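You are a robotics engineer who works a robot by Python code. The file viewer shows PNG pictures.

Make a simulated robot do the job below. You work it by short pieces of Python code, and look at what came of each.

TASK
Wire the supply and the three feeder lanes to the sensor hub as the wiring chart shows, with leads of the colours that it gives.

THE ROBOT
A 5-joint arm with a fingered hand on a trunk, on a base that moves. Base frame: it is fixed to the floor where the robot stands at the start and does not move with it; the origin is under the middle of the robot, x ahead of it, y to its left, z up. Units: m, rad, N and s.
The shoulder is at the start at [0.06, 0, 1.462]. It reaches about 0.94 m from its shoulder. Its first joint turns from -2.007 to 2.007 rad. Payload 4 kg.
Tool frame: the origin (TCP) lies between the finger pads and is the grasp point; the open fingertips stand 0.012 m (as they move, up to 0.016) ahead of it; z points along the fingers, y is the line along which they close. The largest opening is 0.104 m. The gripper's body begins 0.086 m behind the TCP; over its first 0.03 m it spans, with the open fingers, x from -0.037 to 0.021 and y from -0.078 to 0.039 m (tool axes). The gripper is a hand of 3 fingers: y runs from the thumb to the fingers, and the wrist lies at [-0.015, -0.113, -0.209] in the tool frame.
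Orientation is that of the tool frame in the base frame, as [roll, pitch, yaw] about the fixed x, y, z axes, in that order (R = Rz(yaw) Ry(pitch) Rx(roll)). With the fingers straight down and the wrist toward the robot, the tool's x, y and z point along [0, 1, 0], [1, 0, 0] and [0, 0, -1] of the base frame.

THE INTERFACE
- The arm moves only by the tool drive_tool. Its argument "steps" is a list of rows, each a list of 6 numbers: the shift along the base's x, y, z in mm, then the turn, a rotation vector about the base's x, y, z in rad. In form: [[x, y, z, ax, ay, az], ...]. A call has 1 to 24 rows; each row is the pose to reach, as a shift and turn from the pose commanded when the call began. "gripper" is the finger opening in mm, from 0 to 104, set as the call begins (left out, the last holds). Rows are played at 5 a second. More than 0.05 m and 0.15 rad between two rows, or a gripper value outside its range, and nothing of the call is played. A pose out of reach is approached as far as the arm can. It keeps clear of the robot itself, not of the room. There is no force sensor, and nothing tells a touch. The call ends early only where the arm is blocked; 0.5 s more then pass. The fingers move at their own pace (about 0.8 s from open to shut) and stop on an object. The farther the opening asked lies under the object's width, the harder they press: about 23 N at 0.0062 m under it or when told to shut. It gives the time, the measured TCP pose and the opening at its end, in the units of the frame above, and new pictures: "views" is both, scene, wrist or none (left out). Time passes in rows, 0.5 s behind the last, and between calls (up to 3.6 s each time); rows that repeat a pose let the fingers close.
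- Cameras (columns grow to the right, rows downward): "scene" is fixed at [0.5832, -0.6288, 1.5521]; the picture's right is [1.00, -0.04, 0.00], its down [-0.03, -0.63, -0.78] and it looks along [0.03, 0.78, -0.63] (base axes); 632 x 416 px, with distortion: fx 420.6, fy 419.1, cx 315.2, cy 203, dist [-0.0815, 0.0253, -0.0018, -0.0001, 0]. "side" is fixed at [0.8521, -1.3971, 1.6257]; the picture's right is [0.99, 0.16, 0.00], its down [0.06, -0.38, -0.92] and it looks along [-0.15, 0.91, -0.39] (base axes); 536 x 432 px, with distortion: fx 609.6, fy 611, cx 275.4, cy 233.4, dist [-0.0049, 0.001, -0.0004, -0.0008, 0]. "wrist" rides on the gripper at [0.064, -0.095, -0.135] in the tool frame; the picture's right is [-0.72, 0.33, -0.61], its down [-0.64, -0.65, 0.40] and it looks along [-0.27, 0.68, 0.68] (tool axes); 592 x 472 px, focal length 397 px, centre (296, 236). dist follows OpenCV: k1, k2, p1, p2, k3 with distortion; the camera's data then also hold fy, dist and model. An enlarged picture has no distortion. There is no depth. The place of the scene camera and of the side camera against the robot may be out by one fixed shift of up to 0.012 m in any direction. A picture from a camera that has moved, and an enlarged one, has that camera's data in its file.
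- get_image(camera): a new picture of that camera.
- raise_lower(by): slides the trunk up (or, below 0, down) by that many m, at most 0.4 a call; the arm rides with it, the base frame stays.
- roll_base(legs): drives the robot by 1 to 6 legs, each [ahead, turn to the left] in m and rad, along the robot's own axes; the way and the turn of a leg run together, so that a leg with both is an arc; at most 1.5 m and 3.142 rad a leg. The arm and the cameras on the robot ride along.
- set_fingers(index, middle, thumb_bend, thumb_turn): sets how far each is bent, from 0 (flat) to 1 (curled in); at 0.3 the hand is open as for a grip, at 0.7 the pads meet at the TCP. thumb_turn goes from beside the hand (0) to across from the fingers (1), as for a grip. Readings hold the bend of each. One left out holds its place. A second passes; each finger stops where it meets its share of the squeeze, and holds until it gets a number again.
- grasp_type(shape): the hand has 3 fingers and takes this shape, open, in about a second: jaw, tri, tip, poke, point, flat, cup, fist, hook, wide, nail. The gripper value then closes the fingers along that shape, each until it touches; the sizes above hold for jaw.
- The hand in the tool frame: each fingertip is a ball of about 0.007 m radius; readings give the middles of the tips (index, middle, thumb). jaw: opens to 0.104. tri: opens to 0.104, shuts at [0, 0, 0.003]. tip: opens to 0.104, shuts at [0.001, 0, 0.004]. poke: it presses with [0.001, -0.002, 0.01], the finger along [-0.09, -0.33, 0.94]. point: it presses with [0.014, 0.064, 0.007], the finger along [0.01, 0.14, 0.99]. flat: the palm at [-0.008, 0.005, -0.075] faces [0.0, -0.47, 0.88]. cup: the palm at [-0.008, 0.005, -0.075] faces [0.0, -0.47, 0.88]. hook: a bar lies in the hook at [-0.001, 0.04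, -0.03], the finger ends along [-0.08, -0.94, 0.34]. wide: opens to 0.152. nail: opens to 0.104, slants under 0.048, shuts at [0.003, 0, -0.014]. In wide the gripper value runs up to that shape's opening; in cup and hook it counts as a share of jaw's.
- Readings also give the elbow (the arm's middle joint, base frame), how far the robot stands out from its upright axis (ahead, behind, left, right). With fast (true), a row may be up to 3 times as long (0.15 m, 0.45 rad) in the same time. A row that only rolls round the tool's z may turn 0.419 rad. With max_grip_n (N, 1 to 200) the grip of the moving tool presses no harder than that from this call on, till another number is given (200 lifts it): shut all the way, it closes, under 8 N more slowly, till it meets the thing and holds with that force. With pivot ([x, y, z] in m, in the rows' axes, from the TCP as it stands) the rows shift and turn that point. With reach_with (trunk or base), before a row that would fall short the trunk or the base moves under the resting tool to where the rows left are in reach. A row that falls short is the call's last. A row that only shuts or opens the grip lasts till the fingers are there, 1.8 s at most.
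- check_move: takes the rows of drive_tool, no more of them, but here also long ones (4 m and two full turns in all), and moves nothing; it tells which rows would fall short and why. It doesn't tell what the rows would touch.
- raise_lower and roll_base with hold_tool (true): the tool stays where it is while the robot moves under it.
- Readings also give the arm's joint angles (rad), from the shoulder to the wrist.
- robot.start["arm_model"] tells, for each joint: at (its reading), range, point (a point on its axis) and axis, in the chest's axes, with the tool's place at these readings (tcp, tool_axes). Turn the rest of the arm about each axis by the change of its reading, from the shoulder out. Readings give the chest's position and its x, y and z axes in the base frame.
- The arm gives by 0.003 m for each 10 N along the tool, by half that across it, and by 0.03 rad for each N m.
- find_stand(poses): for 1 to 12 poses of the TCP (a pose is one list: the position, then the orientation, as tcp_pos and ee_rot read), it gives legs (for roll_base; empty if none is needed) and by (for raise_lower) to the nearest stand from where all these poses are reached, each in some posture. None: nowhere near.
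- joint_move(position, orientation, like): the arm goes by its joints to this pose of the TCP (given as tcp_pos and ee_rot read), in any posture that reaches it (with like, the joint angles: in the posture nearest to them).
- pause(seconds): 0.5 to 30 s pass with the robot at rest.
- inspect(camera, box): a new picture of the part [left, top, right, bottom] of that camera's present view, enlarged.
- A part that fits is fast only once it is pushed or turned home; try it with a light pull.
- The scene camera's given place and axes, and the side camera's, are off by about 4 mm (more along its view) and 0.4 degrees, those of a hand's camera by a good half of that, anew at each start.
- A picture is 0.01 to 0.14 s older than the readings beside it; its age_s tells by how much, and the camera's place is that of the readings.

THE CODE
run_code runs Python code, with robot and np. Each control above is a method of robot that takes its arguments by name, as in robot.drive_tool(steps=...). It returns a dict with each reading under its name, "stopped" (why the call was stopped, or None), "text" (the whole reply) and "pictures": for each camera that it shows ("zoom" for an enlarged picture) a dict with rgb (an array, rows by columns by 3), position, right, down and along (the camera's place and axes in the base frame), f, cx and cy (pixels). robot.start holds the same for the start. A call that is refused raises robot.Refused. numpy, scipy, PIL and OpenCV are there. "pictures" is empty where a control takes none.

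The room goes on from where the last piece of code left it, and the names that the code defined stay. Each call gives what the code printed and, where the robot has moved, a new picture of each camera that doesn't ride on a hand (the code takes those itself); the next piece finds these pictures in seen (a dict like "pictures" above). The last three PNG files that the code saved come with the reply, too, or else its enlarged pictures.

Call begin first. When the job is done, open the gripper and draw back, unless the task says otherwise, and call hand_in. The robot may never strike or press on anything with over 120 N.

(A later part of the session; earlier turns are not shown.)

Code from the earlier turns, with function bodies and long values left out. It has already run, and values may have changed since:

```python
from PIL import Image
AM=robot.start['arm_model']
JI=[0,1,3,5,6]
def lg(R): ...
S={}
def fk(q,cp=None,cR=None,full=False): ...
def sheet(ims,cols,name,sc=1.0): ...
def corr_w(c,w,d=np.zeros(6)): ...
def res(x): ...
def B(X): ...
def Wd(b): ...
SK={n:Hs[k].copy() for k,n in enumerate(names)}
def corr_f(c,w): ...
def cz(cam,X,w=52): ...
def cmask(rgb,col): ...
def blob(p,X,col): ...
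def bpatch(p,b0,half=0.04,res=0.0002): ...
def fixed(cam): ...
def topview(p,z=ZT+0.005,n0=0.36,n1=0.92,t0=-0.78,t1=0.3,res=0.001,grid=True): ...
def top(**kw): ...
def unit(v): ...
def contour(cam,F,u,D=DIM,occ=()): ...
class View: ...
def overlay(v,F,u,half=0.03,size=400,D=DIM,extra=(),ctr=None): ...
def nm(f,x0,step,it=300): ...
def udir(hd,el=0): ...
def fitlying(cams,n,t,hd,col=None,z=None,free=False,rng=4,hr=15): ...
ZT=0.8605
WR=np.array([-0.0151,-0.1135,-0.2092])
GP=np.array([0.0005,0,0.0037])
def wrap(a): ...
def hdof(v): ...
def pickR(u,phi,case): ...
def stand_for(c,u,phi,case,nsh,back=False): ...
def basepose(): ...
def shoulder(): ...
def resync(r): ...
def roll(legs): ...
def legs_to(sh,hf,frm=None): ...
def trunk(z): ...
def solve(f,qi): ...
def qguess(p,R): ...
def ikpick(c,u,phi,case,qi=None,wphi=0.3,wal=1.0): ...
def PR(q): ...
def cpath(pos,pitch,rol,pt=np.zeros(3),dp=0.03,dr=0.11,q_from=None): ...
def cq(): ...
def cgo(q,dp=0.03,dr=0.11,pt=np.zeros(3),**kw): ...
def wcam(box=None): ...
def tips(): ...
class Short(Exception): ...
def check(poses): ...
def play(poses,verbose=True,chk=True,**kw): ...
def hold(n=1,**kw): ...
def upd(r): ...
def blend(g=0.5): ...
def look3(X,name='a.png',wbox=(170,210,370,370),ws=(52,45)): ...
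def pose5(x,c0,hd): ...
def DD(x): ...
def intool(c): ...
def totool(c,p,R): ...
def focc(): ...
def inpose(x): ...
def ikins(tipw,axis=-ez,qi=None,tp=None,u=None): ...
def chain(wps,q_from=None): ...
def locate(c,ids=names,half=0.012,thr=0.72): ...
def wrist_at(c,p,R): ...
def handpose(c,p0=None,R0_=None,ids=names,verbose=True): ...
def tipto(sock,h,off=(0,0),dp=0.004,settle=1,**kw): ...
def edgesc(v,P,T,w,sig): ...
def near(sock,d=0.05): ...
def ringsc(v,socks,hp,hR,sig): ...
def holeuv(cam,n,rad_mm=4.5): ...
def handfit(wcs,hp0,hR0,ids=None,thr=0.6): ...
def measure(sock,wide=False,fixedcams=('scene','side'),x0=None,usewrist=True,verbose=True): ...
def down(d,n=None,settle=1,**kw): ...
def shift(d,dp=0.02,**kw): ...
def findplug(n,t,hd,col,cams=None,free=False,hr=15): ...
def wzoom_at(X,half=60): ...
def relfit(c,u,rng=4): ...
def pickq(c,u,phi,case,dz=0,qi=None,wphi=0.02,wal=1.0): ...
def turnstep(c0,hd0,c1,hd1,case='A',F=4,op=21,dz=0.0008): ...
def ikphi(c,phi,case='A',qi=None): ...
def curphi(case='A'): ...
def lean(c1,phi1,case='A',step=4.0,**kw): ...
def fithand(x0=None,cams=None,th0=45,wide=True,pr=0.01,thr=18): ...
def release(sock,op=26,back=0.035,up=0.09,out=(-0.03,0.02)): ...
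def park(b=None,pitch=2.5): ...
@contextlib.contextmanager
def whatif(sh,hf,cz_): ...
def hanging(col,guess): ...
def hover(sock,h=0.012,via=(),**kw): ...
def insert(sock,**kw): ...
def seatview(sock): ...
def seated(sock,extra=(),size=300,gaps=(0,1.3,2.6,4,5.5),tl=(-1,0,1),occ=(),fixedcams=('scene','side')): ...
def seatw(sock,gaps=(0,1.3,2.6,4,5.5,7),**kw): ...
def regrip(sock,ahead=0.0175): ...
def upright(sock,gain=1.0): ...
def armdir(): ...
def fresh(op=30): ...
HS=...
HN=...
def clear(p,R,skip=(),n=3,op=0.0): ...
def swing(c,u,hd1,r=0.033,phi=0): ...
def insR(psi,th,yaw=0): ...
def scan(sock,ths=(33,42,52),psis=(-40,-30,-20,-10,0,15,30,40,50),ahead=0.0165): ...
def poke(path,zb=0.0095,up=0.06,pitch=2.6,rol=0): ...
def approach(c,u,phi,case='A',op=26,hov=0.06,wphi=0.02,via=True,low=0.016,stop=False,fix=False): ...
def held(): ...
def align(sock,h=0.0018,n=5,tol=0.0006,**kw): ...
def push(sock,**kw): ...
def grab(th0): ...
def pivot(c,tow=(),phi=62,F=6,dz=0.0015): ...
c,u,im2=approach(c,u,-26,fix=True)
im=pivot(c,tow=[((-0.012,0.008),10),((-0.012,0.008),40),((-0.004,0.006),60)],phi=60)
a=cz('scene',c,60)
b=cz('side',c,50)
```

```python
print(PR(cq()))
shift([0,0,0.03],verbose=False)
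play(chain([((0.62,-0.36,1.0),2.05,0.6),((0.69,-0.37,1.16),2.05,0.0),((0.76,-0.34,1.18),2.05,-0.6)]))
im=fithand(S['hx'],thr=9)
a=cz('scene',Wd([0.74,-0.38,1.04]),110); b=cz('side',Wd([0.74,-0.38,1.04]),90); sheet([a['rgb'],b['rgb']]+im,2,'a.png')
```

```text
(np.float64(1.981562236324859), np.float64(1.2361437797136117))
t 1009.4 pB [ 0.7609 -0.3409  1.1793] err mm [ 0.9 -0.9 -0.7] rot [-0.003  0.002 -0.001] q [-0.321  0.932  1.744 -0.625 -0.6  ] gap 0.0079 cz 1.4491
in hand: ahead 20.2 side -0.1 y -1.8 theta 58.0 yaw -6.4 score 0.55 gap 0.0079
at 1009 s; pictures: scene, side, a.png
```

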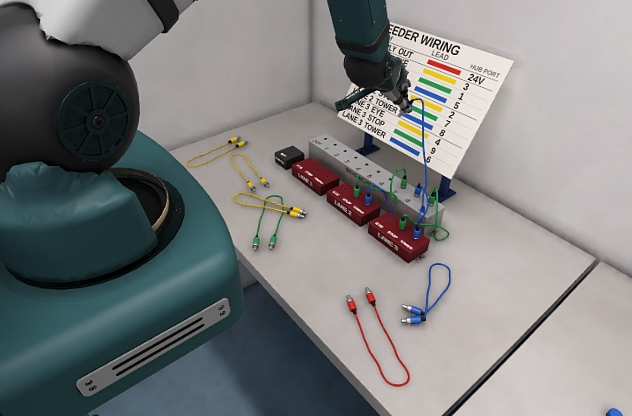

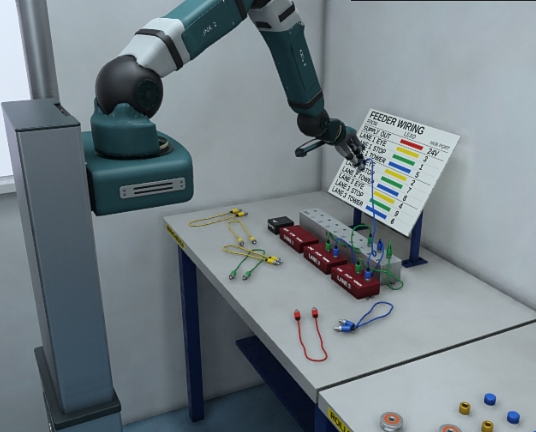

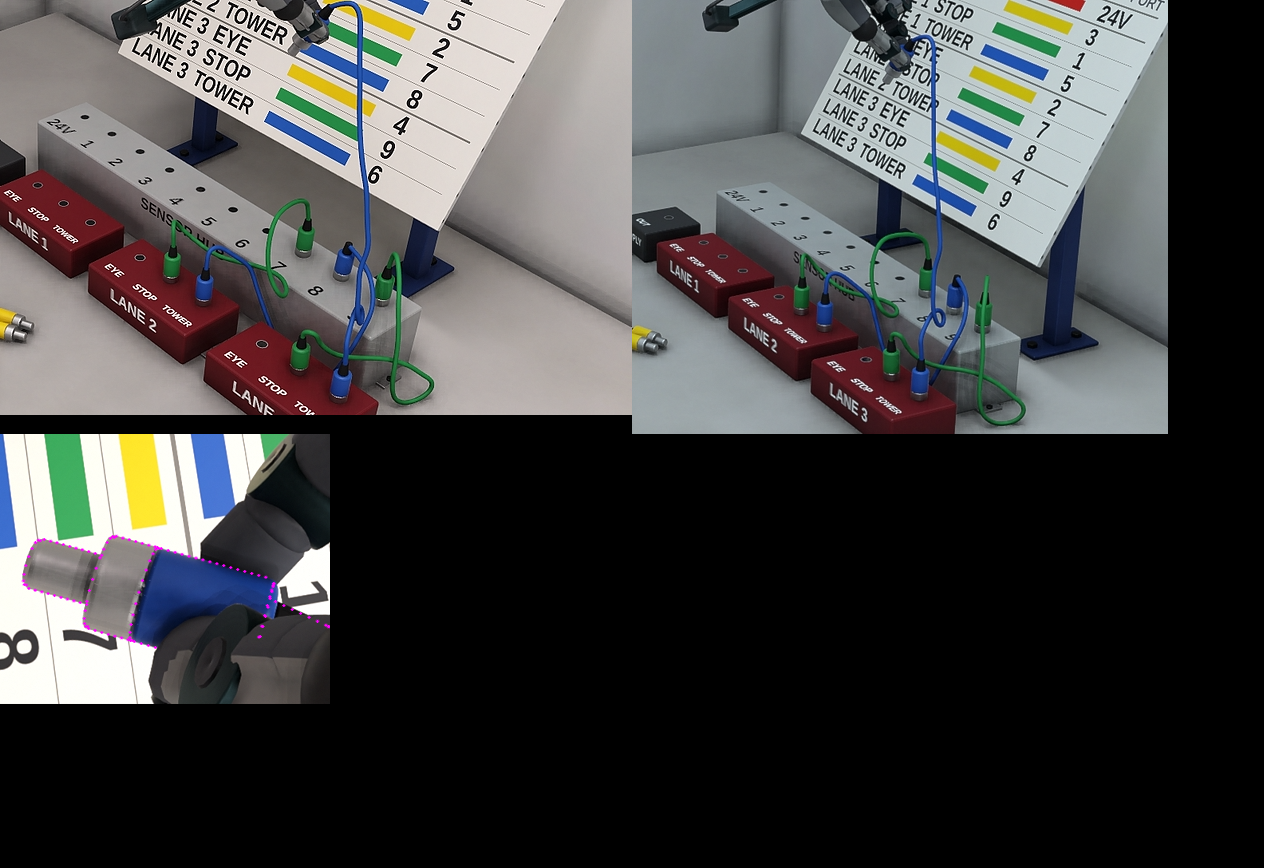

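```python
for th in (45,52,58,64):
    uu=np.array([np.sin(np.radians(th)),-0.1,np.cos(np.radians(th))]); uu=unit(uu)
    q=ikins(SK['6']+[0,0,0.020],tp=GP,u=uu); p,R=fk(q); print(th,q,clear(p,R,n=4),'cam',B(p+R@[0.064,-0.095,-0.135]),'wrist',B(p+R@WR))
print(HN, HS)
```

```text
45 [-0.3962  1.7096  0.8227 -0.4356 -0.9505] [(13, 'ttip', 'hub'), (19, 'ttip', '7'), (48, 'mpip', 'chart'), (50, 'tmcp', '2T')] cam [ 0.6447 -0.3042  0.9897] wrist [ 0.6352 -0.3321  1.0957]
52 [-0.4007  1.7388  0.8305 -0.5548 -1.0518] [(13, 'ttip', 'hub'), (19, 'ttip', '7'), (43, 'tbase', '2T'), (53, 'idip', 'chart')] cam [ 0.6425 -0.3115  0.9719] wrist [ 0.6226 -0.3349  1.0776]
58 [-0.404   1.7766  0.8151 -0.6513 -1.1315] [(13, 'ttip', 'hub'), (19, 'ttip', '7'), (36, 'tbase', '2T'), (47, 'palm1', '2S')] cam [ 0.6421 -0.3169  0.9563] wrist [ 0.6127 -0.3373  1.0603]
64 [-0.4068  1.8272  0.7752 -0.739  -1.2058] [(12, 'ttip', 'hub'), (18, 'ttip', '7'), (28, 'tbase', '2T'), (36, 'cam', 'lane')] cam [ 0.6431 -0.3216  0.9405] wrist [ 0.604  -0.3395  1.0417]
['itip', 'idip', 'ipip', 'imid', 'imcp', 'mpip', 'mdip', 'mtip', 'mmcp', 'ttip', 'tip_', 'tmid', 'tmcp', 'tbase', 'palm1', 'palm2', 'palm3', 'fl1', 'fl2', 'wrist', 'cam', 'brk'] [[ 0.      0.013   0.004   0.007 ]
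 [ 0.      0.024  -0.008   0.008 ]
 [ 0.002   0.038  -0.025   0.009 ]
 [ 0.004   0.035  -0.05    0.009 ]
 [ 0.006   0.031  -0.072   0.011 ]
 [-0.011   0.03   -0.027   0.009 ]
 [-0.01    0.006  -0.033   0.008 ]
 [-0.009  -0.003  -0.057   0.007 ]
 [-0.012   0.031  -0.072   0.011 ]
 [ 0.     -0.013   0.003   0.007 ]
 [ 0.     -0.023  -0.017   0.009 ]
 [ 0.     -0.029  -0.032   0.009 ]
 [ 0.     -0.035  -0.047   0.011 ]
 [ 0.     -0.032  -0.075   0.017 ]
 [-0.005   0.02   -0.088   0.025 ]
 [-0.01   -0.03   -0.115   0.03  ]
 [-0.015  -0.055  -0.135   0.03  ]
 [-0.015  -0.071  -0.153   0.042 ]
 [-0.015  -0.09   -0.178   0.042 ]
 [-0.015  -0.1135 -0.209   0.042 ]
 [ 0.064  -0.095  -0.135   0.018 ]
 [ 0.04   -0.085  -0.145   0.01  ]]
at 1009 s; pictures: none, as the robot has not moved
```

```python
im=hover('6',via=[((0.79,-0.29,1.10),2.0,-0.95)])
a=cz('scene',Wd([0.77,-0.34,0.95]),70); b=cz('side',Wd([0.77,-0.34,0.95]),60); sheet(im,3,'a.png'); sheet([a['rgb'],b['rgb']],2,'b.png')
```

```text
in hand: ahead 19.8 side -0.2 y -1.4 theta 50.8 yaw -5.4 score 0.36 gap 0.0061
 holes 6 [('6', 0.96, 0.25), ('5', 0.97, 0.11), ('6', 0.95, 0.07)] sd [0.54 0.17 0.24]
ahead 20.3 side 1.3 y -1.2 th 59.6 yaw -7.8 scores [0.35 0.15 0.28] hand-cmd [1.4 2.2 0.9] | TIP [-4.36  2.11 10.59] tilt [-9.   0.9] gap 0.0077
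at 1013 s; pictures: scene, side, a.png, b.png
```

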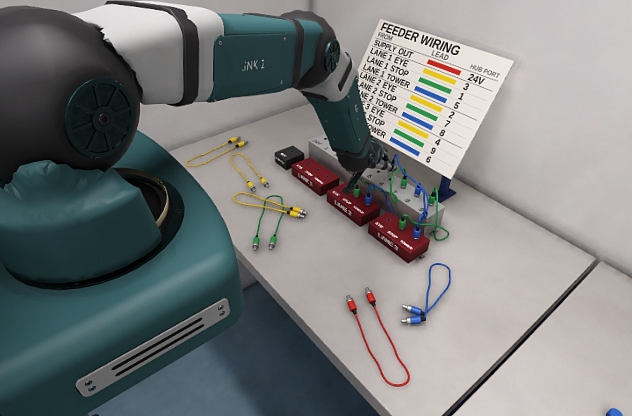

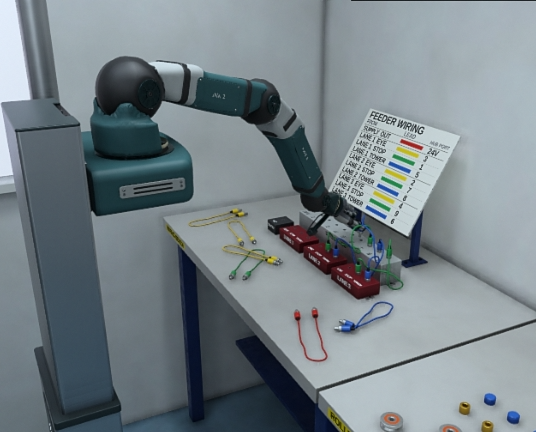

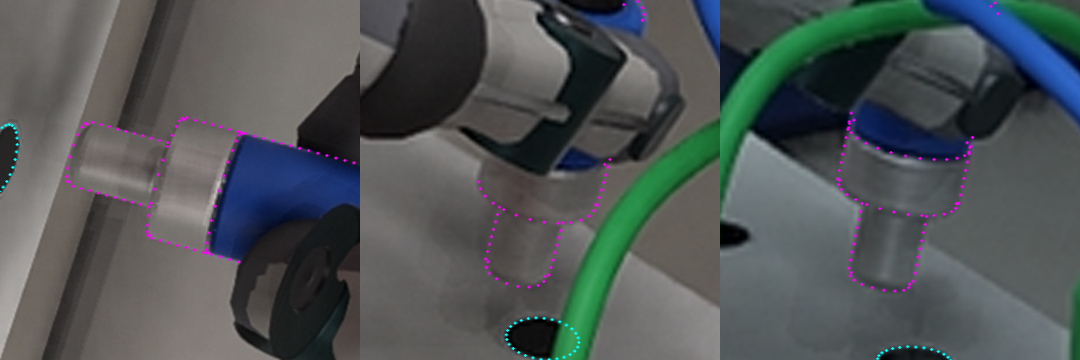

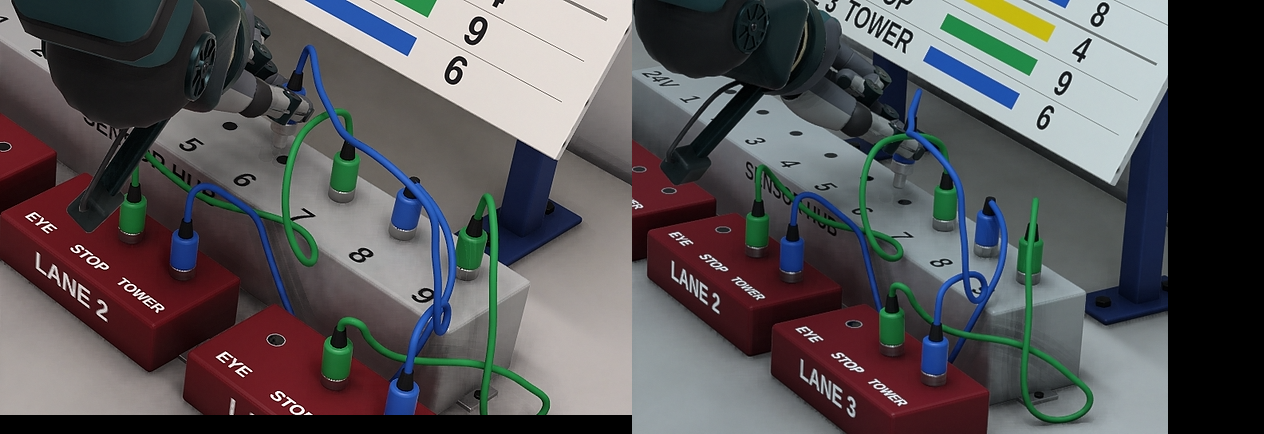

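```python
ok,im=insert('6'); sheet(im,3,'a.png')
```

```text
holes 6 [('6', 0.85, 0.28), ('3', 0.93, 0.33), ('4', 0.76, 1.35), ('5', 0.94, 0.39), ('6', 0.85, 0.02)] sd [0.53 0.15 0.15]
ahead 20.1 side 1.3 y -1.4 th 59.4 yaw -7.7 scores [0.27 0.18 0.25] hand-cmd [1.  2.3 2.2] | TIP [-0.99 -0.04  3.58] tilt [0.2 0.1] gap 0.0077
 holes 5 [('6', 0.79, 0.32), ('3', 0.9, 1.76), ('5', 0.94, 0.06), ('6', 0.74, 0.04)] sd [0.55 0.18 0.15]
ahead 19.8 side 1.8 y -1.9 th 59.2 yaw -8.4 scores [0.24 0.18 0.25] hand-cmd [1.3 2.8 1.3] | TIP [-0.47 -0.15  1.41] tilt [-0.  -0.6] gap 0.0077
6 collar gap mm 9.59 tilt -1.2 -0.8 off 0.1 -0.1 score 0.18
 holes 4 hand-cmd [2.4 3.  2.7] tips [[2.3, 8.6, 4.2], [-1.0, -12.5, 2.4]]
6 collar gap mm 5.44 tilt -2.3 -2.2 off -0.1 0.5 score 0.18
 holes 4 hand-cmd [2.7 3.9 3.4] tips [[1.4, 8.4, 4.2], [-1.3, -11.6, 2.6]]
6 collar gap mm 4.98 tilt 2.0 -1.2 off -0.2 -0.5 score 0.18
 holes 4 hand-cmd [0.6 2.7 7.3] tips [[0.6, 8.6, 4.4], [-1.4, -9.8, 2.6]]
6 collar gap mm -0.29 tilt -1.3 -2.9 off -0.0 0.5 score 0.21
 holes 4 hand-cmd [3.2 5.4 6.6] tips [[0.6, 8.6, 4.4], [-1.4, -9.8, 2.6]]
6 collar gap mm -0.34 tilt -3.9 -4.2 off -0.2 0.6 score 0.19
 holes 4 hand-cmd [4.9 6.6 8.4] tips [[0.6, 8.6, 4.4], [-1.4, -9.8, 2.6]]
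lag 6.9 total 20.3
inserted True
at 1025 s; pictures: scene, side, a.png
```

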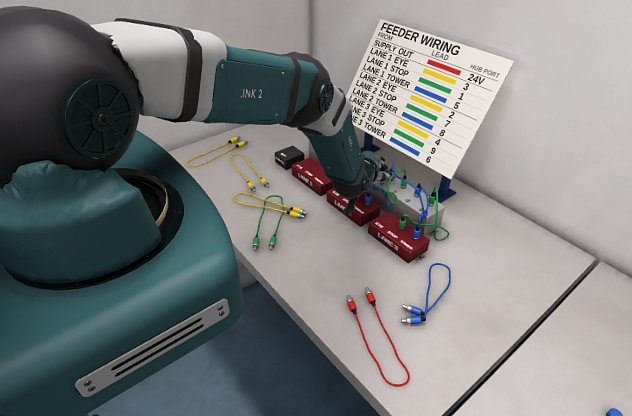

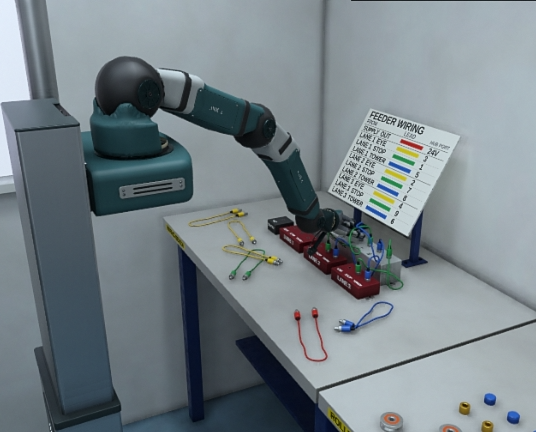

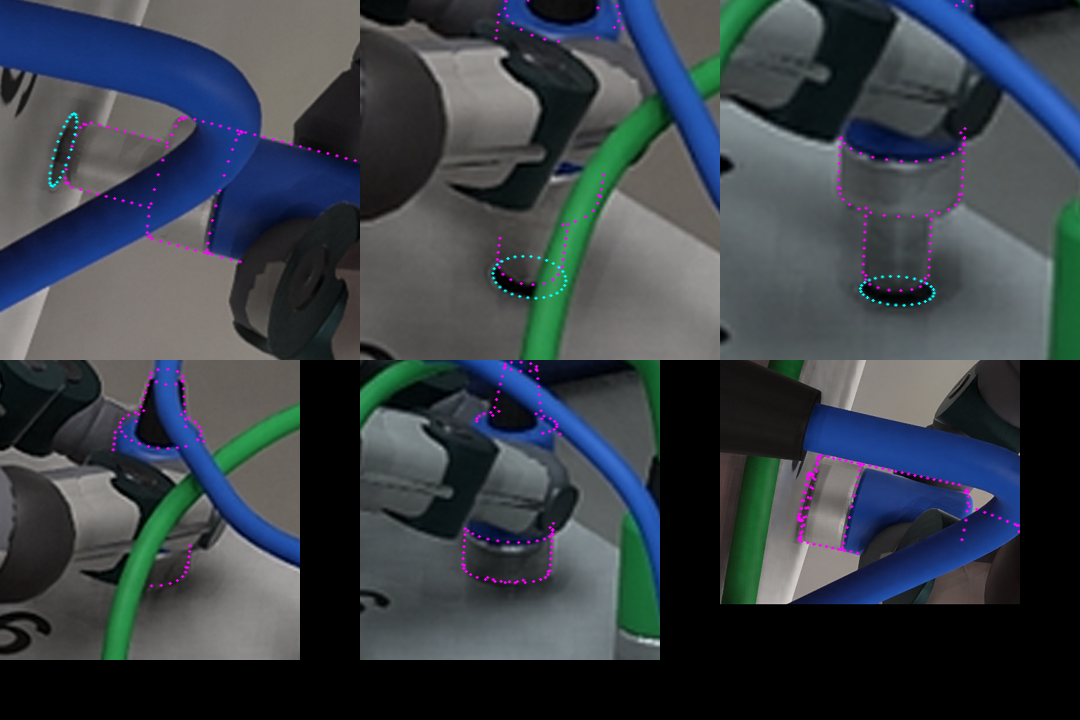

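```python
hold(2,gripper=24); im=seatw('6'); release('6',op=24,back=0.03,up=0.10,out=(-0.03,0.02))
im+=seated('6')
a=cz('scene',Wd([0.77,-0.34,0.95]),70); b=cz('side',Wd([0.77,-0.34,0.95]),60); sheet(im,3,'a.png'); sheet([a['rgb'],b['rgb']],2,'b.png')
```

```text
6 collar gap mm 0.45 tilt 1.9 1.8 off 0.0 -0.4 score 0.24
 holes 4 hand-cmd [1.7 2.4 2. ] tips [[0.2, 19.7, 4.2], [0.3, -19.9, 2.9]]
6 collar gap mm 0.12 tilt 0.8 1.9 off 0.1 0.1 score 0.40
at 1029 s; pictures: scene, side, a.png, b.png
```

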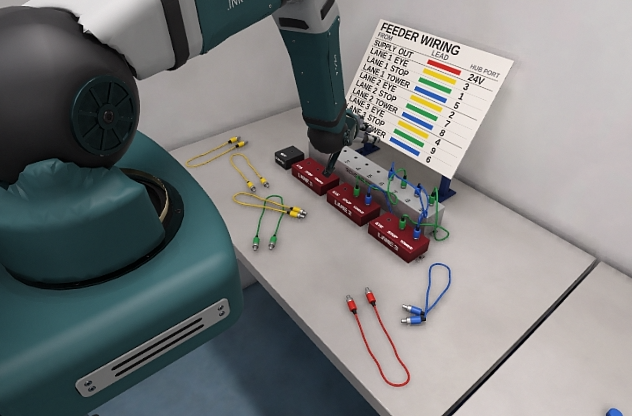

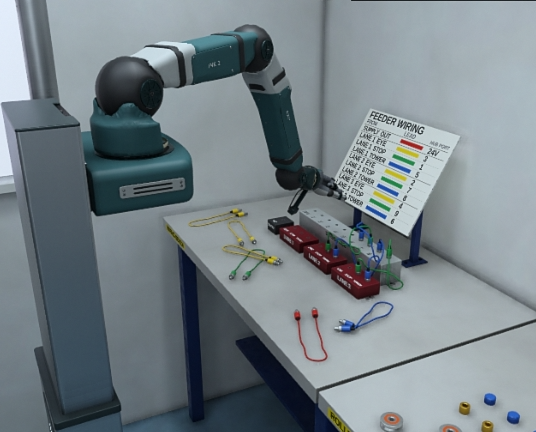

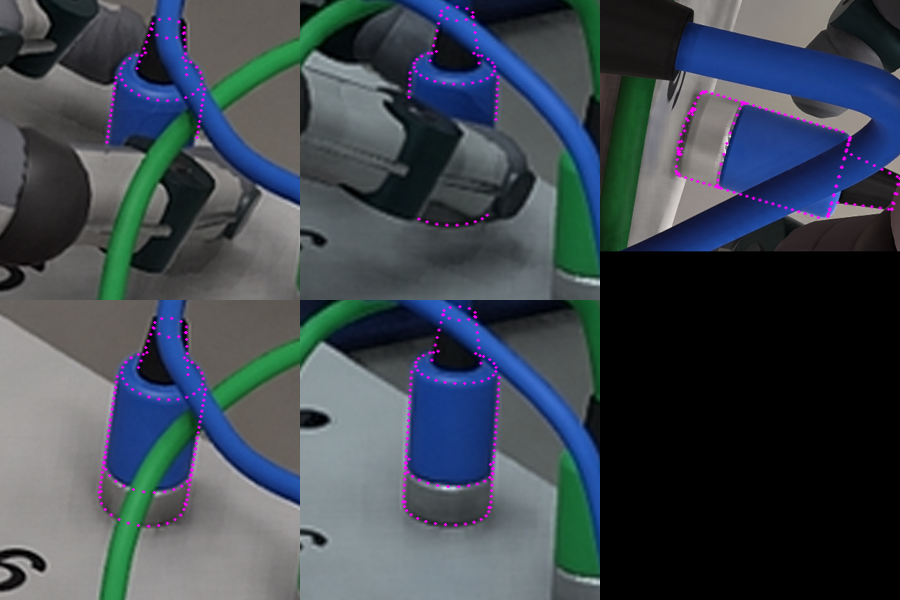

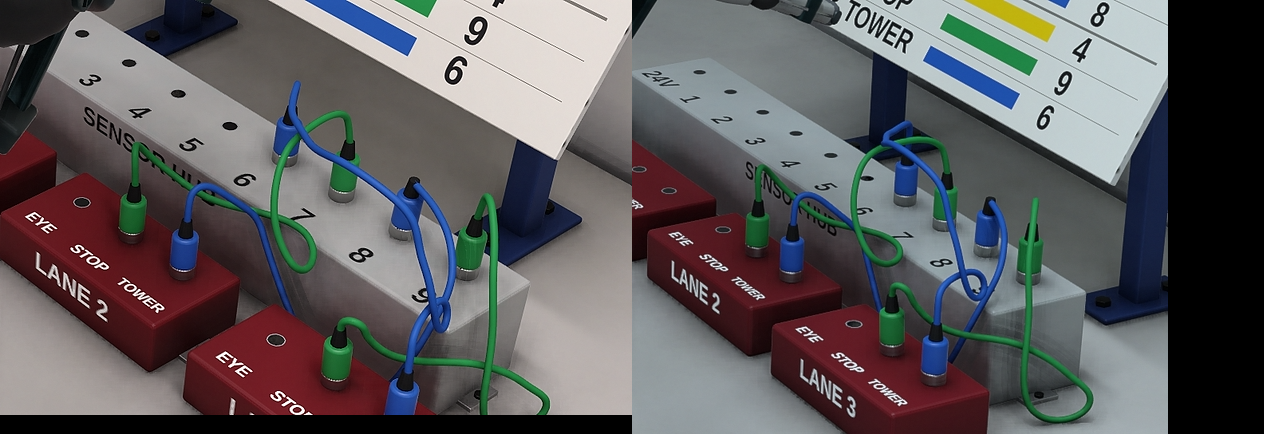

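```python
park([0.50,0.0,1.22])
Image.fromarray(top(n0=0.40,n1=0.70,t0=-0.30,t1=0.05,res=0.0004)).save('b.png')
ims=[]
for a in [(0.592,-0.176,-65,'y'),(0.576,-0.19,-55,'y'),(0.585,-0.575,115,'b'),(0.567,-0.592,152,'b')]:
    c,u,im=findplug(*a[:3],None); ims+=im
sheet(ims,4,'a.png'); print(robot.start['arm_model'])
```

```text
plug centre [ 0.5879 -0.1698  0.868 ] hd -65.1 el 0.0 score 0.47
plug centre [ 0.5765 -0.1849  0.868 ] hd -60.6 el 0.0 score 0.37
plug centre [ 0.5869 -0.5779  0.868 ] hd 115.1 el 0.0 score 0.52
plug centre [ 0.5661 -0.594   0.868 ] hd 145.1 el 0.0 score 0.41
{'at': [-0.62937, 1.62124, 0.0, 2.39965, 0.0, -2.0101, 0.04555], 'range': [[-1.95477, 1.95477], [-0.31416, 2.70526], [0.0, 0.0], [0.03491, 2.56563], [0.0, 0.0], [-2.00713, 2.00713], [-3.00197, 3.00197]], 'point': [[0.06, -0.0002, -0.0999], [0.06, -0.0002, 0.0001], [0.1422, 0.0596, -0.0051], [0.3325, 0.1982, -0.0544], [0.2811, 0.1608, -0.1555], [0.1309, 0.0514, -0.3093], [0.1821, 0.0887, -0.3391]], 'axis': [[0.0, 0.0002, -1.0], [-0.5886, 0.8084, 0.0001], [0.0, 0.0, 0.0], [-0.5886, 0.8084, 0.0001], [0.0, 0.0, 0.0], [-0.5886, 0.8084, 0.0001], [0.7314, 0.5326, -0.4259]], 'slides': [False, False, False, False, False, False, False], 'tcp': [0.2813, 0.1816, -0.4408], 'tool_axes': [[-0.5723, 0.819, 0.0414], [0.7363, 0.491, 0.4655], [0.361, 0.2969, -0.8841]]}
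at 1032 s; pictures: scene, side, b.png, a.png
```

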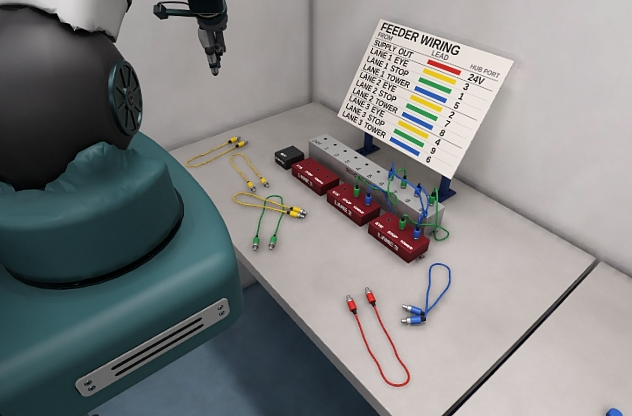

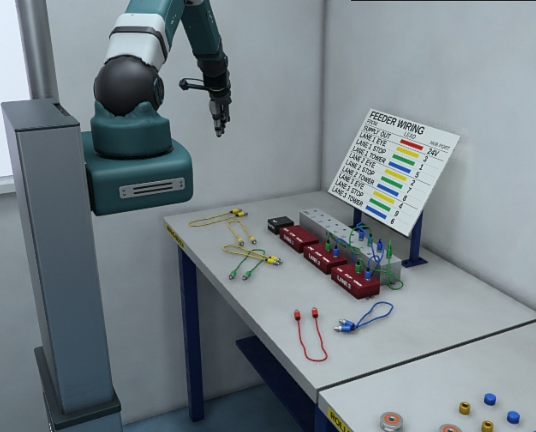

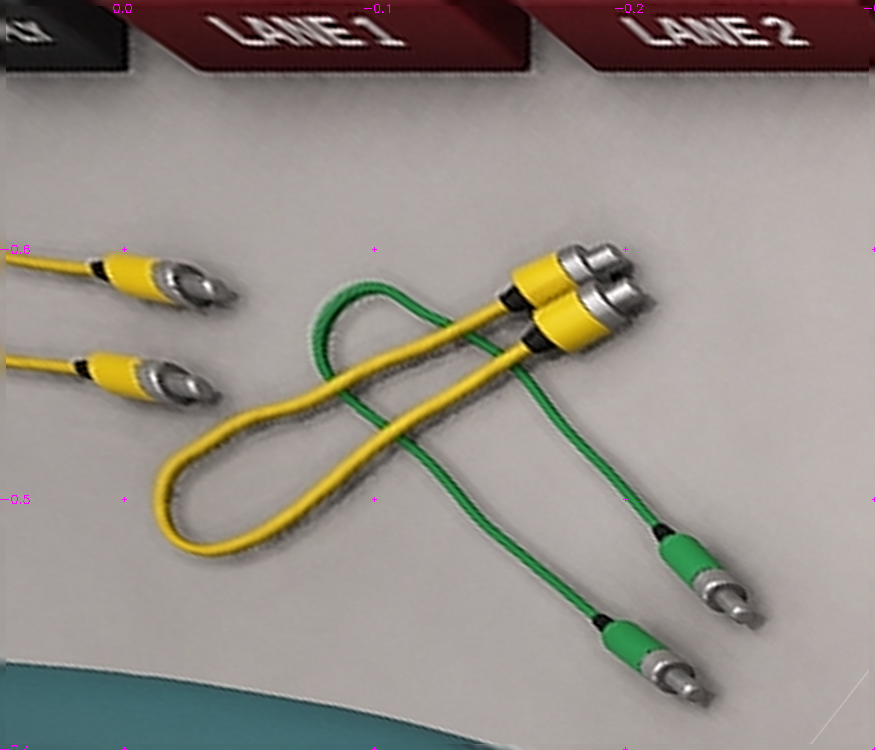

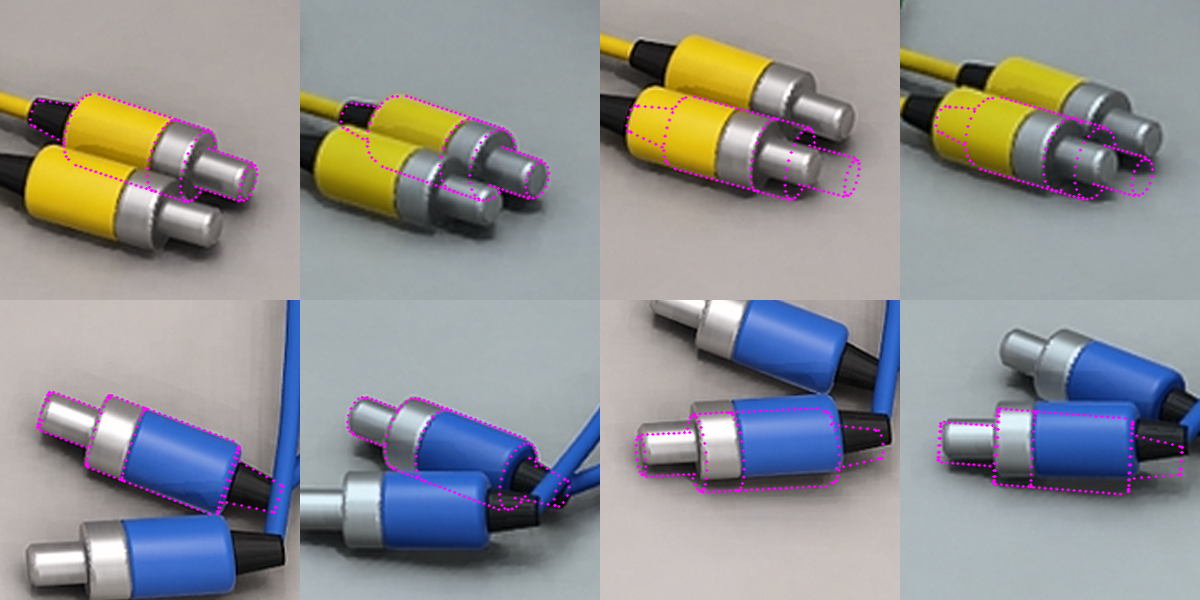

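```python
c,u,im=findplug(0.571,-0.177,-60,None)
for sh,cz_ in [((0.118,-0.558),1.45),((0.118,-0.558),1.33),((0.19,-0.52),1.33),((0.22,-0.5),1.33)]:
  with whatif(sh,0,cz_):
    for ph in (8,15,25):
        try:
            q0=ikpick(c,u,ph,'A',wphi=0.02)[0]; q=ikphi(c,ph,'A',q0); p,R=fk(q); print(sh,cz_,ph,q,'mis %.1f'%np.degrees(np.arcsin(R[:,1]@u)),clear(p,R,op=0.01,n=1))
        except AssertionError as e: print(sh,cz_,ph,'fail',e)
```

```text
plug centre [ 0.5726 -0.1779  0.868 ] hd -60.7 el 0.0 score 0.57
(0.118, -0.558) 1.45 8 fail (array([-0.7516,  1.4794,  0.15  ,  1.9402, -2.7633]), array([ -44.2179, -173.605 ,  171.9051,   24.8724,    0.58  ]))
(0.118, -0.558) 1.45 15 fail (array([-0.9104,  1.3383,  0.15  ,  1.99  ,  0.9422]), array([ -54.0966, -212.3872,  207.2791,   63.5912,  -16.0558]))
(0.118, -0.558) 1.45 25 fail (array([-0.9587,  1.1165,  0.15  ,  1.99  ,  0.6864]), array([ -54.2303, -212.9202,  208.5651,   61.7451,  -16.9102]))
(0.118, -0.558) 1.33 8 fail (array([-1.0412,  0.6585,  0.15  ,  1.99  ,  0.1228]), array([ -44.2152, -173.5975,  131.3187,   72.1557,   -9.6776]))
(0.118, -0.558) 1.33 15 [-1.1319  1.9818  1.7816  0.1729 -2.6069] mis 11.2 [(52, 'ipip', 'lane')]
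(0.118, -0.558) 1.33 25 fail (array([-1.2428,  2.3445,  0.15  ,  1.99  ,  0.5725]), array([-24.2104, -95.0547,  69.185 ,  82.8447,  -1.031 ]))
(0.19, -0.52) 1.33 8 fail (array([-1.3662,  2.1483,  0.15  ,  1.99  ,  0.1022]), array([ -26.7516, -121.8182,  102.6911,   66.8639,   -6.5477]))
(0.19, -0.52) 1.33 15 fail (array([-1.4463,  1.8826,  0.15  ,  1.99  , -0.1391]), array([ -26.8805, -122.4053,  103.4981,   65.661 ,   -4.5343]))
(0.19, -0.52) 1.33 25 fail (array([-1.5228,  1.6196,  0.15  ,  1.99  , -0.3279]), array([ -27.1144, -123.471 ,  104.9874,   62.102 ,   -2.1608]))
(0.22, -0.5) 1.33 8 fail (array([-1.653 ,  1.4139,  0.15  ,  1.99  , -0.9179]), array([ -20.9027, -100.2844,   88.914 ,   64.013 ,   -4.9259]))
(0.22, -0.5) 1.33 15 fail (array([-1.7404,  1.1847,  0.15  ,  1.99  , -1.1329]), array([ -21.0369, -100.9275,   89.816 ,   62.5267,   -2.4879]))
(0.22, -0.5) 1.33 25 fail (array([-1.8239,  0.9586,  0.15  ,  1.99  , -1.291 ]), array([ -21.2765, -102.0776,   91.5177,   58.2851,    0.3865]))
at 1032 s; pictures: 1864_zoom.png, 1865_zoom.png
```

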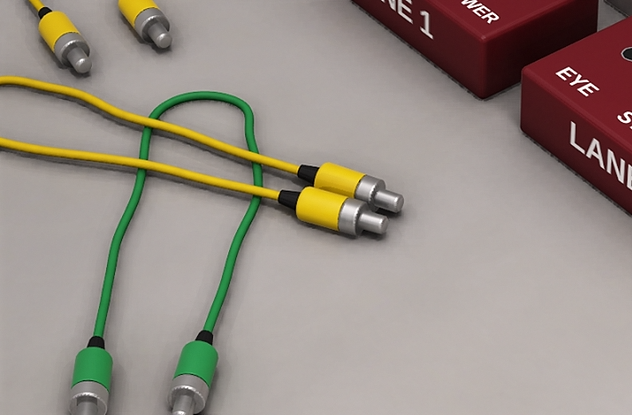

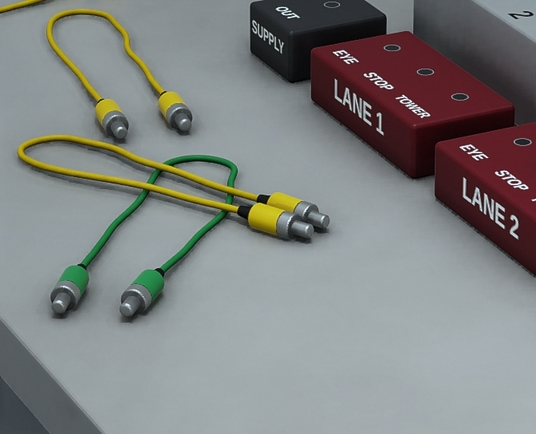

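```python
import linecache
import re,types,dis,copy
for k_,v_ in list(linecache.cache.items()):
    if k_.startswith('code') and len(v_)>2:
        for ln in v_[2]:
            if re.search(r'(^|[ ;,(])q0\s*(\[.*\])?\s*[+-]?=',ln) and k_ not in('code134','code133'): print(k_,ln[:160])
q0=np.array(AM['at'])[JI]
p_,R_=fk(S['q']); print('model err',np.round((p_-S['p'])*1000,1),np.round(lg(R_@S['R'].T),3))
def gl(co):
    s=set(i.argval for i in dis.get_instructions(co) if i.opname=='LOAD_GLOBAL')
    for k in co.co_consts:
        if isinstance(k,types.CodeType): s|=gl(k)
    return s
G_=globals(); used_=set()
for k_,v_ in list(G_.items()):
    if isinstance(v_,types.FunctionType) and v_.__code__.co_filename.startswith('code'): used_|=gl(v_.__code__)
    if isinstance(v_,type) and k_=='View':
        for m_ in v_.__dict__.values():
            if isinstance(m_,types.FunctionType): used_|=gl(m_.__code__)
print(sorted(k for k in used_ if k in G_ and not isinstance(G_[k],(types.FunctionType,types.ModuleType,type))))
print(sorted(k for k in used_ if k in G_ and isinstance(G_[k],types.FunctionType) and len(k)<5))
```

```text
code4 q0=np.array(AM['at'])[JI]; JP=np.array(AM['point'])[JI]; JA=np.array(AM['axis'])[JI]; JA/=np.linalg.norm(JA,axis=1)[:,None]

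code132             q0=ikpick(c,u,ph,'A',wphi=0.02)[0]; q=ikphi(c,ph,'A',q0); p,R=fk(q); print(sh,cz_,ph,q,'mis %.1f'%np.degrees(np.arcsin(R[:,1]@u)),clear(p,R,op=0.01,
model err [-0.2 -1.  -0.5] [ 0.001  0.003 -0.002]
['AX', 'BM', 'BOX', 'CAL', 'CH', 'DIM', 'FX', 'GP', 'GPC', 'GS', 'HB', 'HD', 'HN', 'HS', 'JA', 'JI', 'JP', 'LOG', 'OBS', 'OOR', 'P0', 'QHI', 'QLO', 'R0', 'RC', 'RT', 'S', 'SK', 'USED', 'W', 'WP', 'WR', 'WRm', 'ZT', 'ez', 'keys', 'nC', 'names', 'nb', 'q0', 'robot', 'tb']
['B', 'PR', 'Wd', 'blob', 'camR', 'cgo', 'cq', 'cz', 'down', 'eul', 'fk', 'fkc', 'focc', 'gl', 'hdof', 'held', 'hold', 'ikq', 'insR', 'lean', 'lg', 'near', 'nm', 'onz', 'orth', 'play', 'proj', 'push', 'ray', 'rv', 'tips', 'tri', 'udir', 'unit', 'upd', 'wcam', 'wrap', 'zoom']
at 1032 s; pictures: none, as the robot has not moved
```

```python
for sh,cz_ in [((0.118,-0.558),1.45),((0.118,-0.558),1.33),((0.118,-0.558),1.22),((0.19,-0.52),1.33)]:
  with whatif(sh,0,cz_):
    for ph in (8,15,25):
        try:
            qa=ikpick(c,u,ph,'A',wphi=0.02)[0]; q=ikphi(c,ph,'A',qa); p,R=fk(q); print(sh,cz_,ph,q,'mis %.1f'%np.degrees(np.arcsin(R[:,1]@u)),clear(p,R,op=0.01,n=1))
        except AssertionError as e: print(sh,cz_,ph,'fail',e)
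```

```text
(0.118, -0.558) 1.45 8 fail (array([-0.7337,  1.9634,  0.2147,  1.2448, -2.98  ]), array([ -3.3272, -13.0623,   7.4017, -35.9346,  -9.1829]))
(0.118, -0.558) 1.45 15 fail (array([-0.7382,  1.9631,  0.2147,  1.2435, -2.904 ]), array([ -3.5948, -14.1122,   7.9902, -36.4157, -19.206 ]))
(0.118, -0.558) 1.45 25 fail (array([-0.7478,  1.9624,  0.2147,  1.2395, -2.728 ]), array([ -4.313 , -16.9311,   9.5651, -38.063 , -31.8133]))
(0.118, -0.558) 1.33 8 fail (array([-0.7339,  1.7973,  0.2147,  1.5867, -2.9709]), array([ -1.9003,  -7.4606,   2.6901, -19.2702,  -6.32  ]))
(0.118, -0.558) 1.33 15 fail (array([-0.7431,  1.7982,  0.2147,  1.5769, -2.8071]), array([ -2.277 ,  -8.9391,   3.2305, -21.5527, -11.5674]))
(0.118, -0.558) 1.33 25 fail (array([-0.7527,  1.7992,  0.2147,  1.5663, -2.6084]), array([ -3.0542, -11.99  ,   4.3455, -25.2787, -21.1437]))
(0.118, -0.558) 1.22 8 fail (array([-0.7356,  1.6502,  0.2147,  1.8343, -2.9382]), array([-1.0383, -4.0762,  0.8049, -9.6826, -3.2104]))
(0.118, -0.558) 1.22 15 fail (array([-0.7449,  1.6517,  0.2147,  1.8235, -2.7667]), array([ -1.4542,  -5.7091,   1.1364, -12.6208,  -6.8257]))
(0.118, -0.558) 1.22 25 fail (array([-0.7544,  1.6541,  0.2147,  1.8114, -2.5596]), array([ -2.2998,  -9.0286,   1.8196, -17.4416, -14.5986]))
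(0.19, -0.52) 1.33 8 [-0.7762  1.6185  0.6521  1.5296 -2.9121] mis 4.7 [(68, 'tmid', 'lane')]
(0.19, -0.52) 1.33 15 [-0.7875  1.7278  0.4463  1.6573 -2.7226] mis -3.2 [(66, 'tmid', 'lane')]
(0.19, -0.52) 1.33 25 fail (array([-0.7983,  1.8496,  0.2147,  1.7717, -2.503 ]), array([-0.5707, -2.5987,  1.087 , -5.2126, -4.4465]))
at 1032 s; pictures: none, as the robot has not moved
```

```python
play(chain([((0.58,-0.35,1.15),2.6,0)]),verbose=False)
poke([(0.560,-0.566),(0.556,-0.585),(0.560,-0.605),(0.565,-0.628)],up=0.08)
shift(Wd([0.0,0.15,0.1]))
X=Wd([0.6,-0.58,ZT]); a=cz('scene',X,60); b=cz('side',X,55); sheet([a['rgb'],b['rgb'],topview(a,n0=0.48,n1=0.76,t0=-0.72,t1=-0.44,res=0.0005)],3,'a.png')
```

```text
t 1049.4 pB [ 0.5566 -0.4775  1.0537] err mm [-0.3 -0.9 -1.1] rot [-0.     0.    -0.002] q [-0.133  0.92   2.15  -0.469  0.   ] gap 0.0002 cz 1.45
at 1049 s; pictures: scene, side, a.png
```

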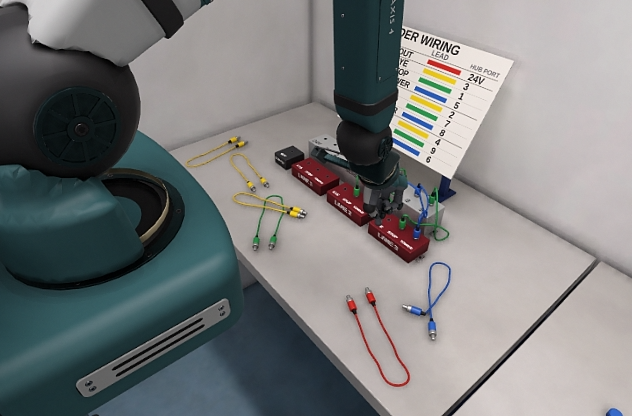

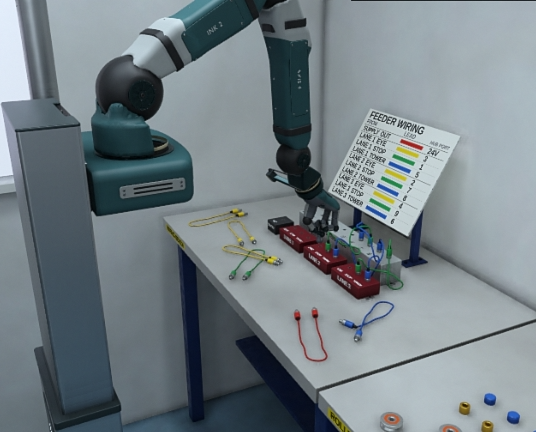

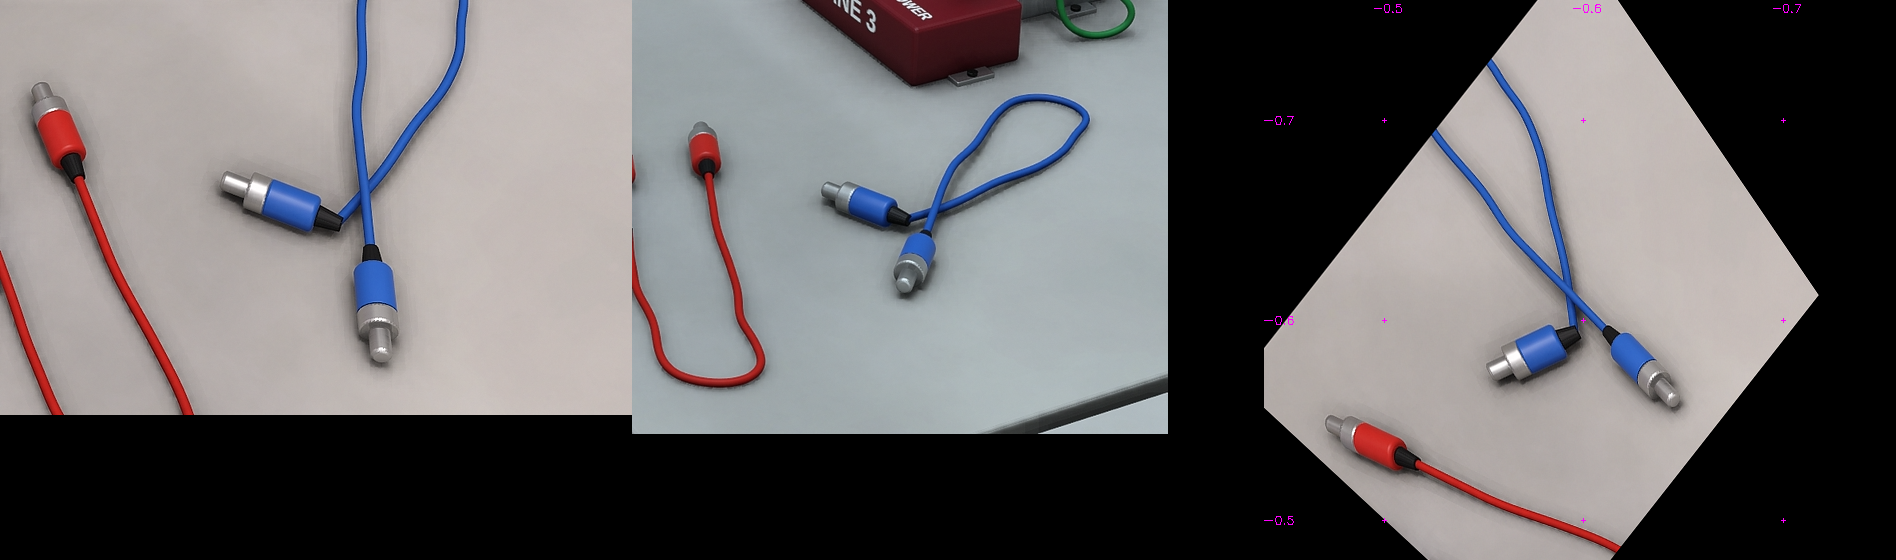

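```python
fresh(); c,u,im=findplug(0.587,-0.578,115,'b')
for ph in (-26,-20,-14):
    q=ikphi(c,ph,'A',ikpick(c,u,ph,'A',wphi=0.02)[0]); p,R=fk(q); print(ph,q,np.degrees(np.arcsin(R[:,1]@u)),'wrist',B(p+R@WR))
c,u,im2=approach(c,u,-20,fix=True)
a=cz('scene',c,50); b=cz('side',c,45); sheet([a['rgb'],b['rgb'],wcam()['rgb'],im2],2,'a.png')
```

```text
plug centre [ 0.5869 -0.5782  0.868 ] hd 114.9 el 0.0 score 0.55
-26 [ 0.0322  1.5412  1.7306 -0.9004 -0.6814] 4.430565981519897 wrist [ 0.4491 -0.5645  1.0662]
-20 [ 0.0438  1.5197  1.7235 -0.8237 -0.5443] -2.0084768951684953 wrist [ 0.4597 -0.5687  1.0734]
-14 [ 0.0569  1.5055  1.7152 -0.7635 -0.3931] -9.368493992131395 wrist [ 0.4678 -0.5734  1.0783]
{'mis': -2.0}
 wrist sees offset [ 0.3 -1.5 -0.2] score 0.54
{'mis': -2.0} gap 0.0255 z err 1.5
at 1057 s; pictures: scene, side, a.png
```

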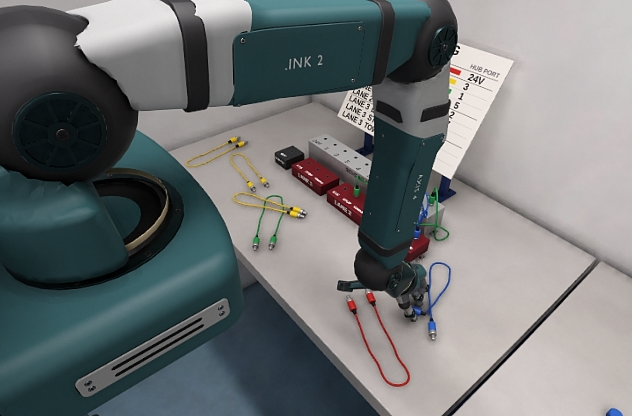

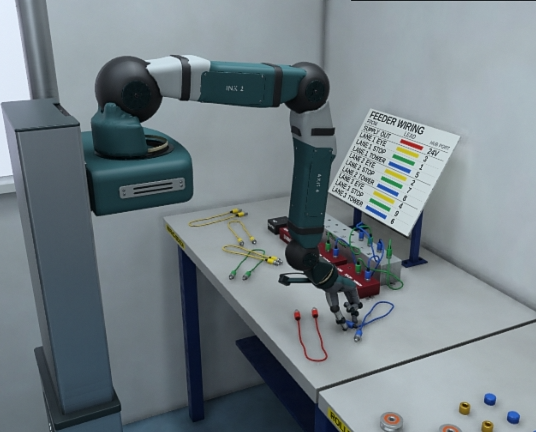

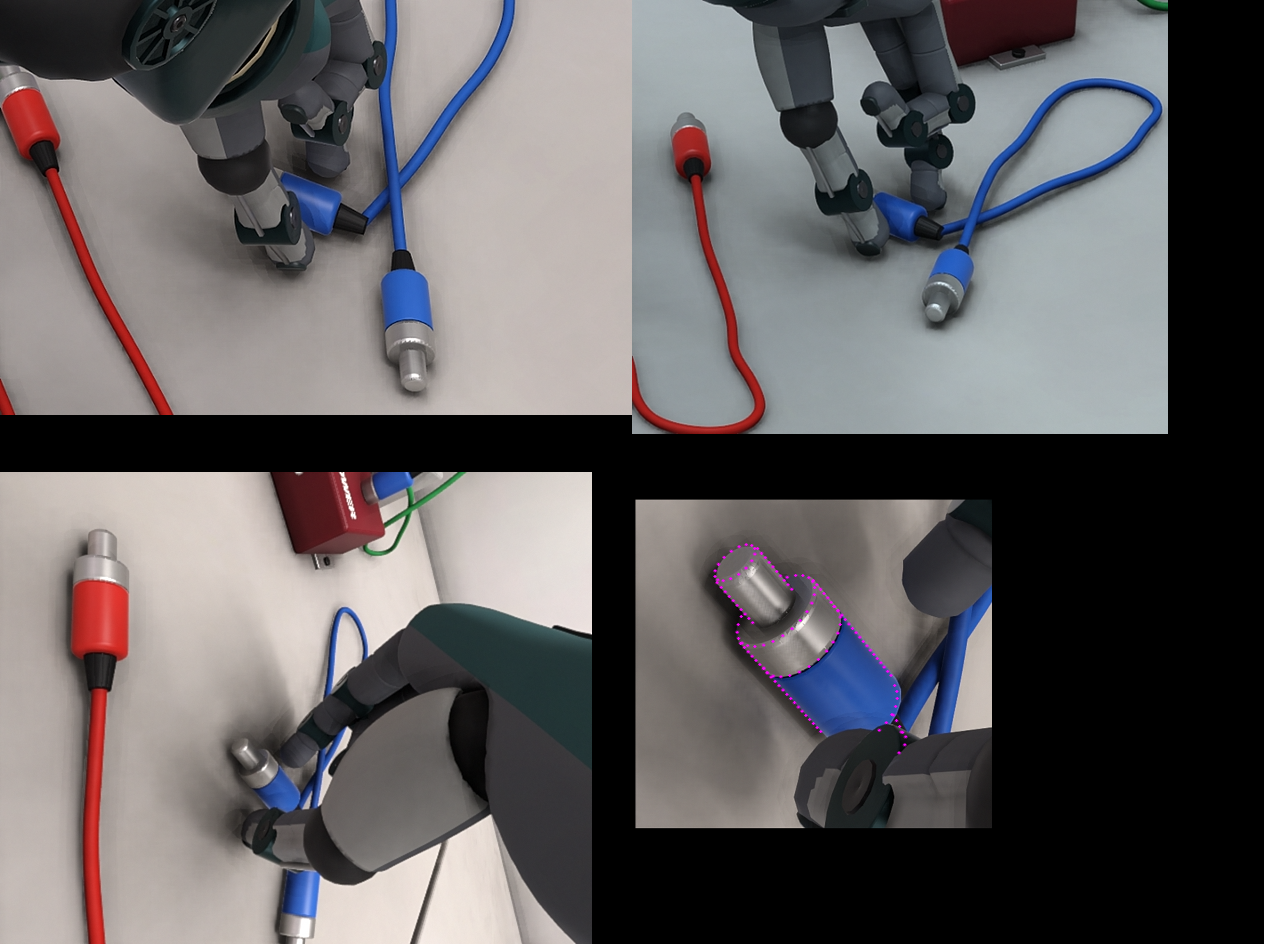

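```python
im=pivot(c,tow=[((0.015,0.05),-8),((0.015,0.04),25),((0.008,0.015),62)],phi=62)
X=S['pc']; a=cz('scene',X,80); b=cz('side',X,70); sheet([a['rgb'],b['rgb']]+im,2,'a.png'); print(PR(cq()))
```

```text
in hand: ahead 19.0 side -0.4 y -1.1 theta 109.7 yaw 3.1 score 0.50 gap 0.009
in hand: ahead 16.2 side 0.5 y -0.9 theta 34.9 yaw -5.3 score 0.39 gap 0.0049
(np.float64(1.9550677902212903), np.float64(1.2608525133985697))
at 1066 s; pictures: scene, side, a.png
```

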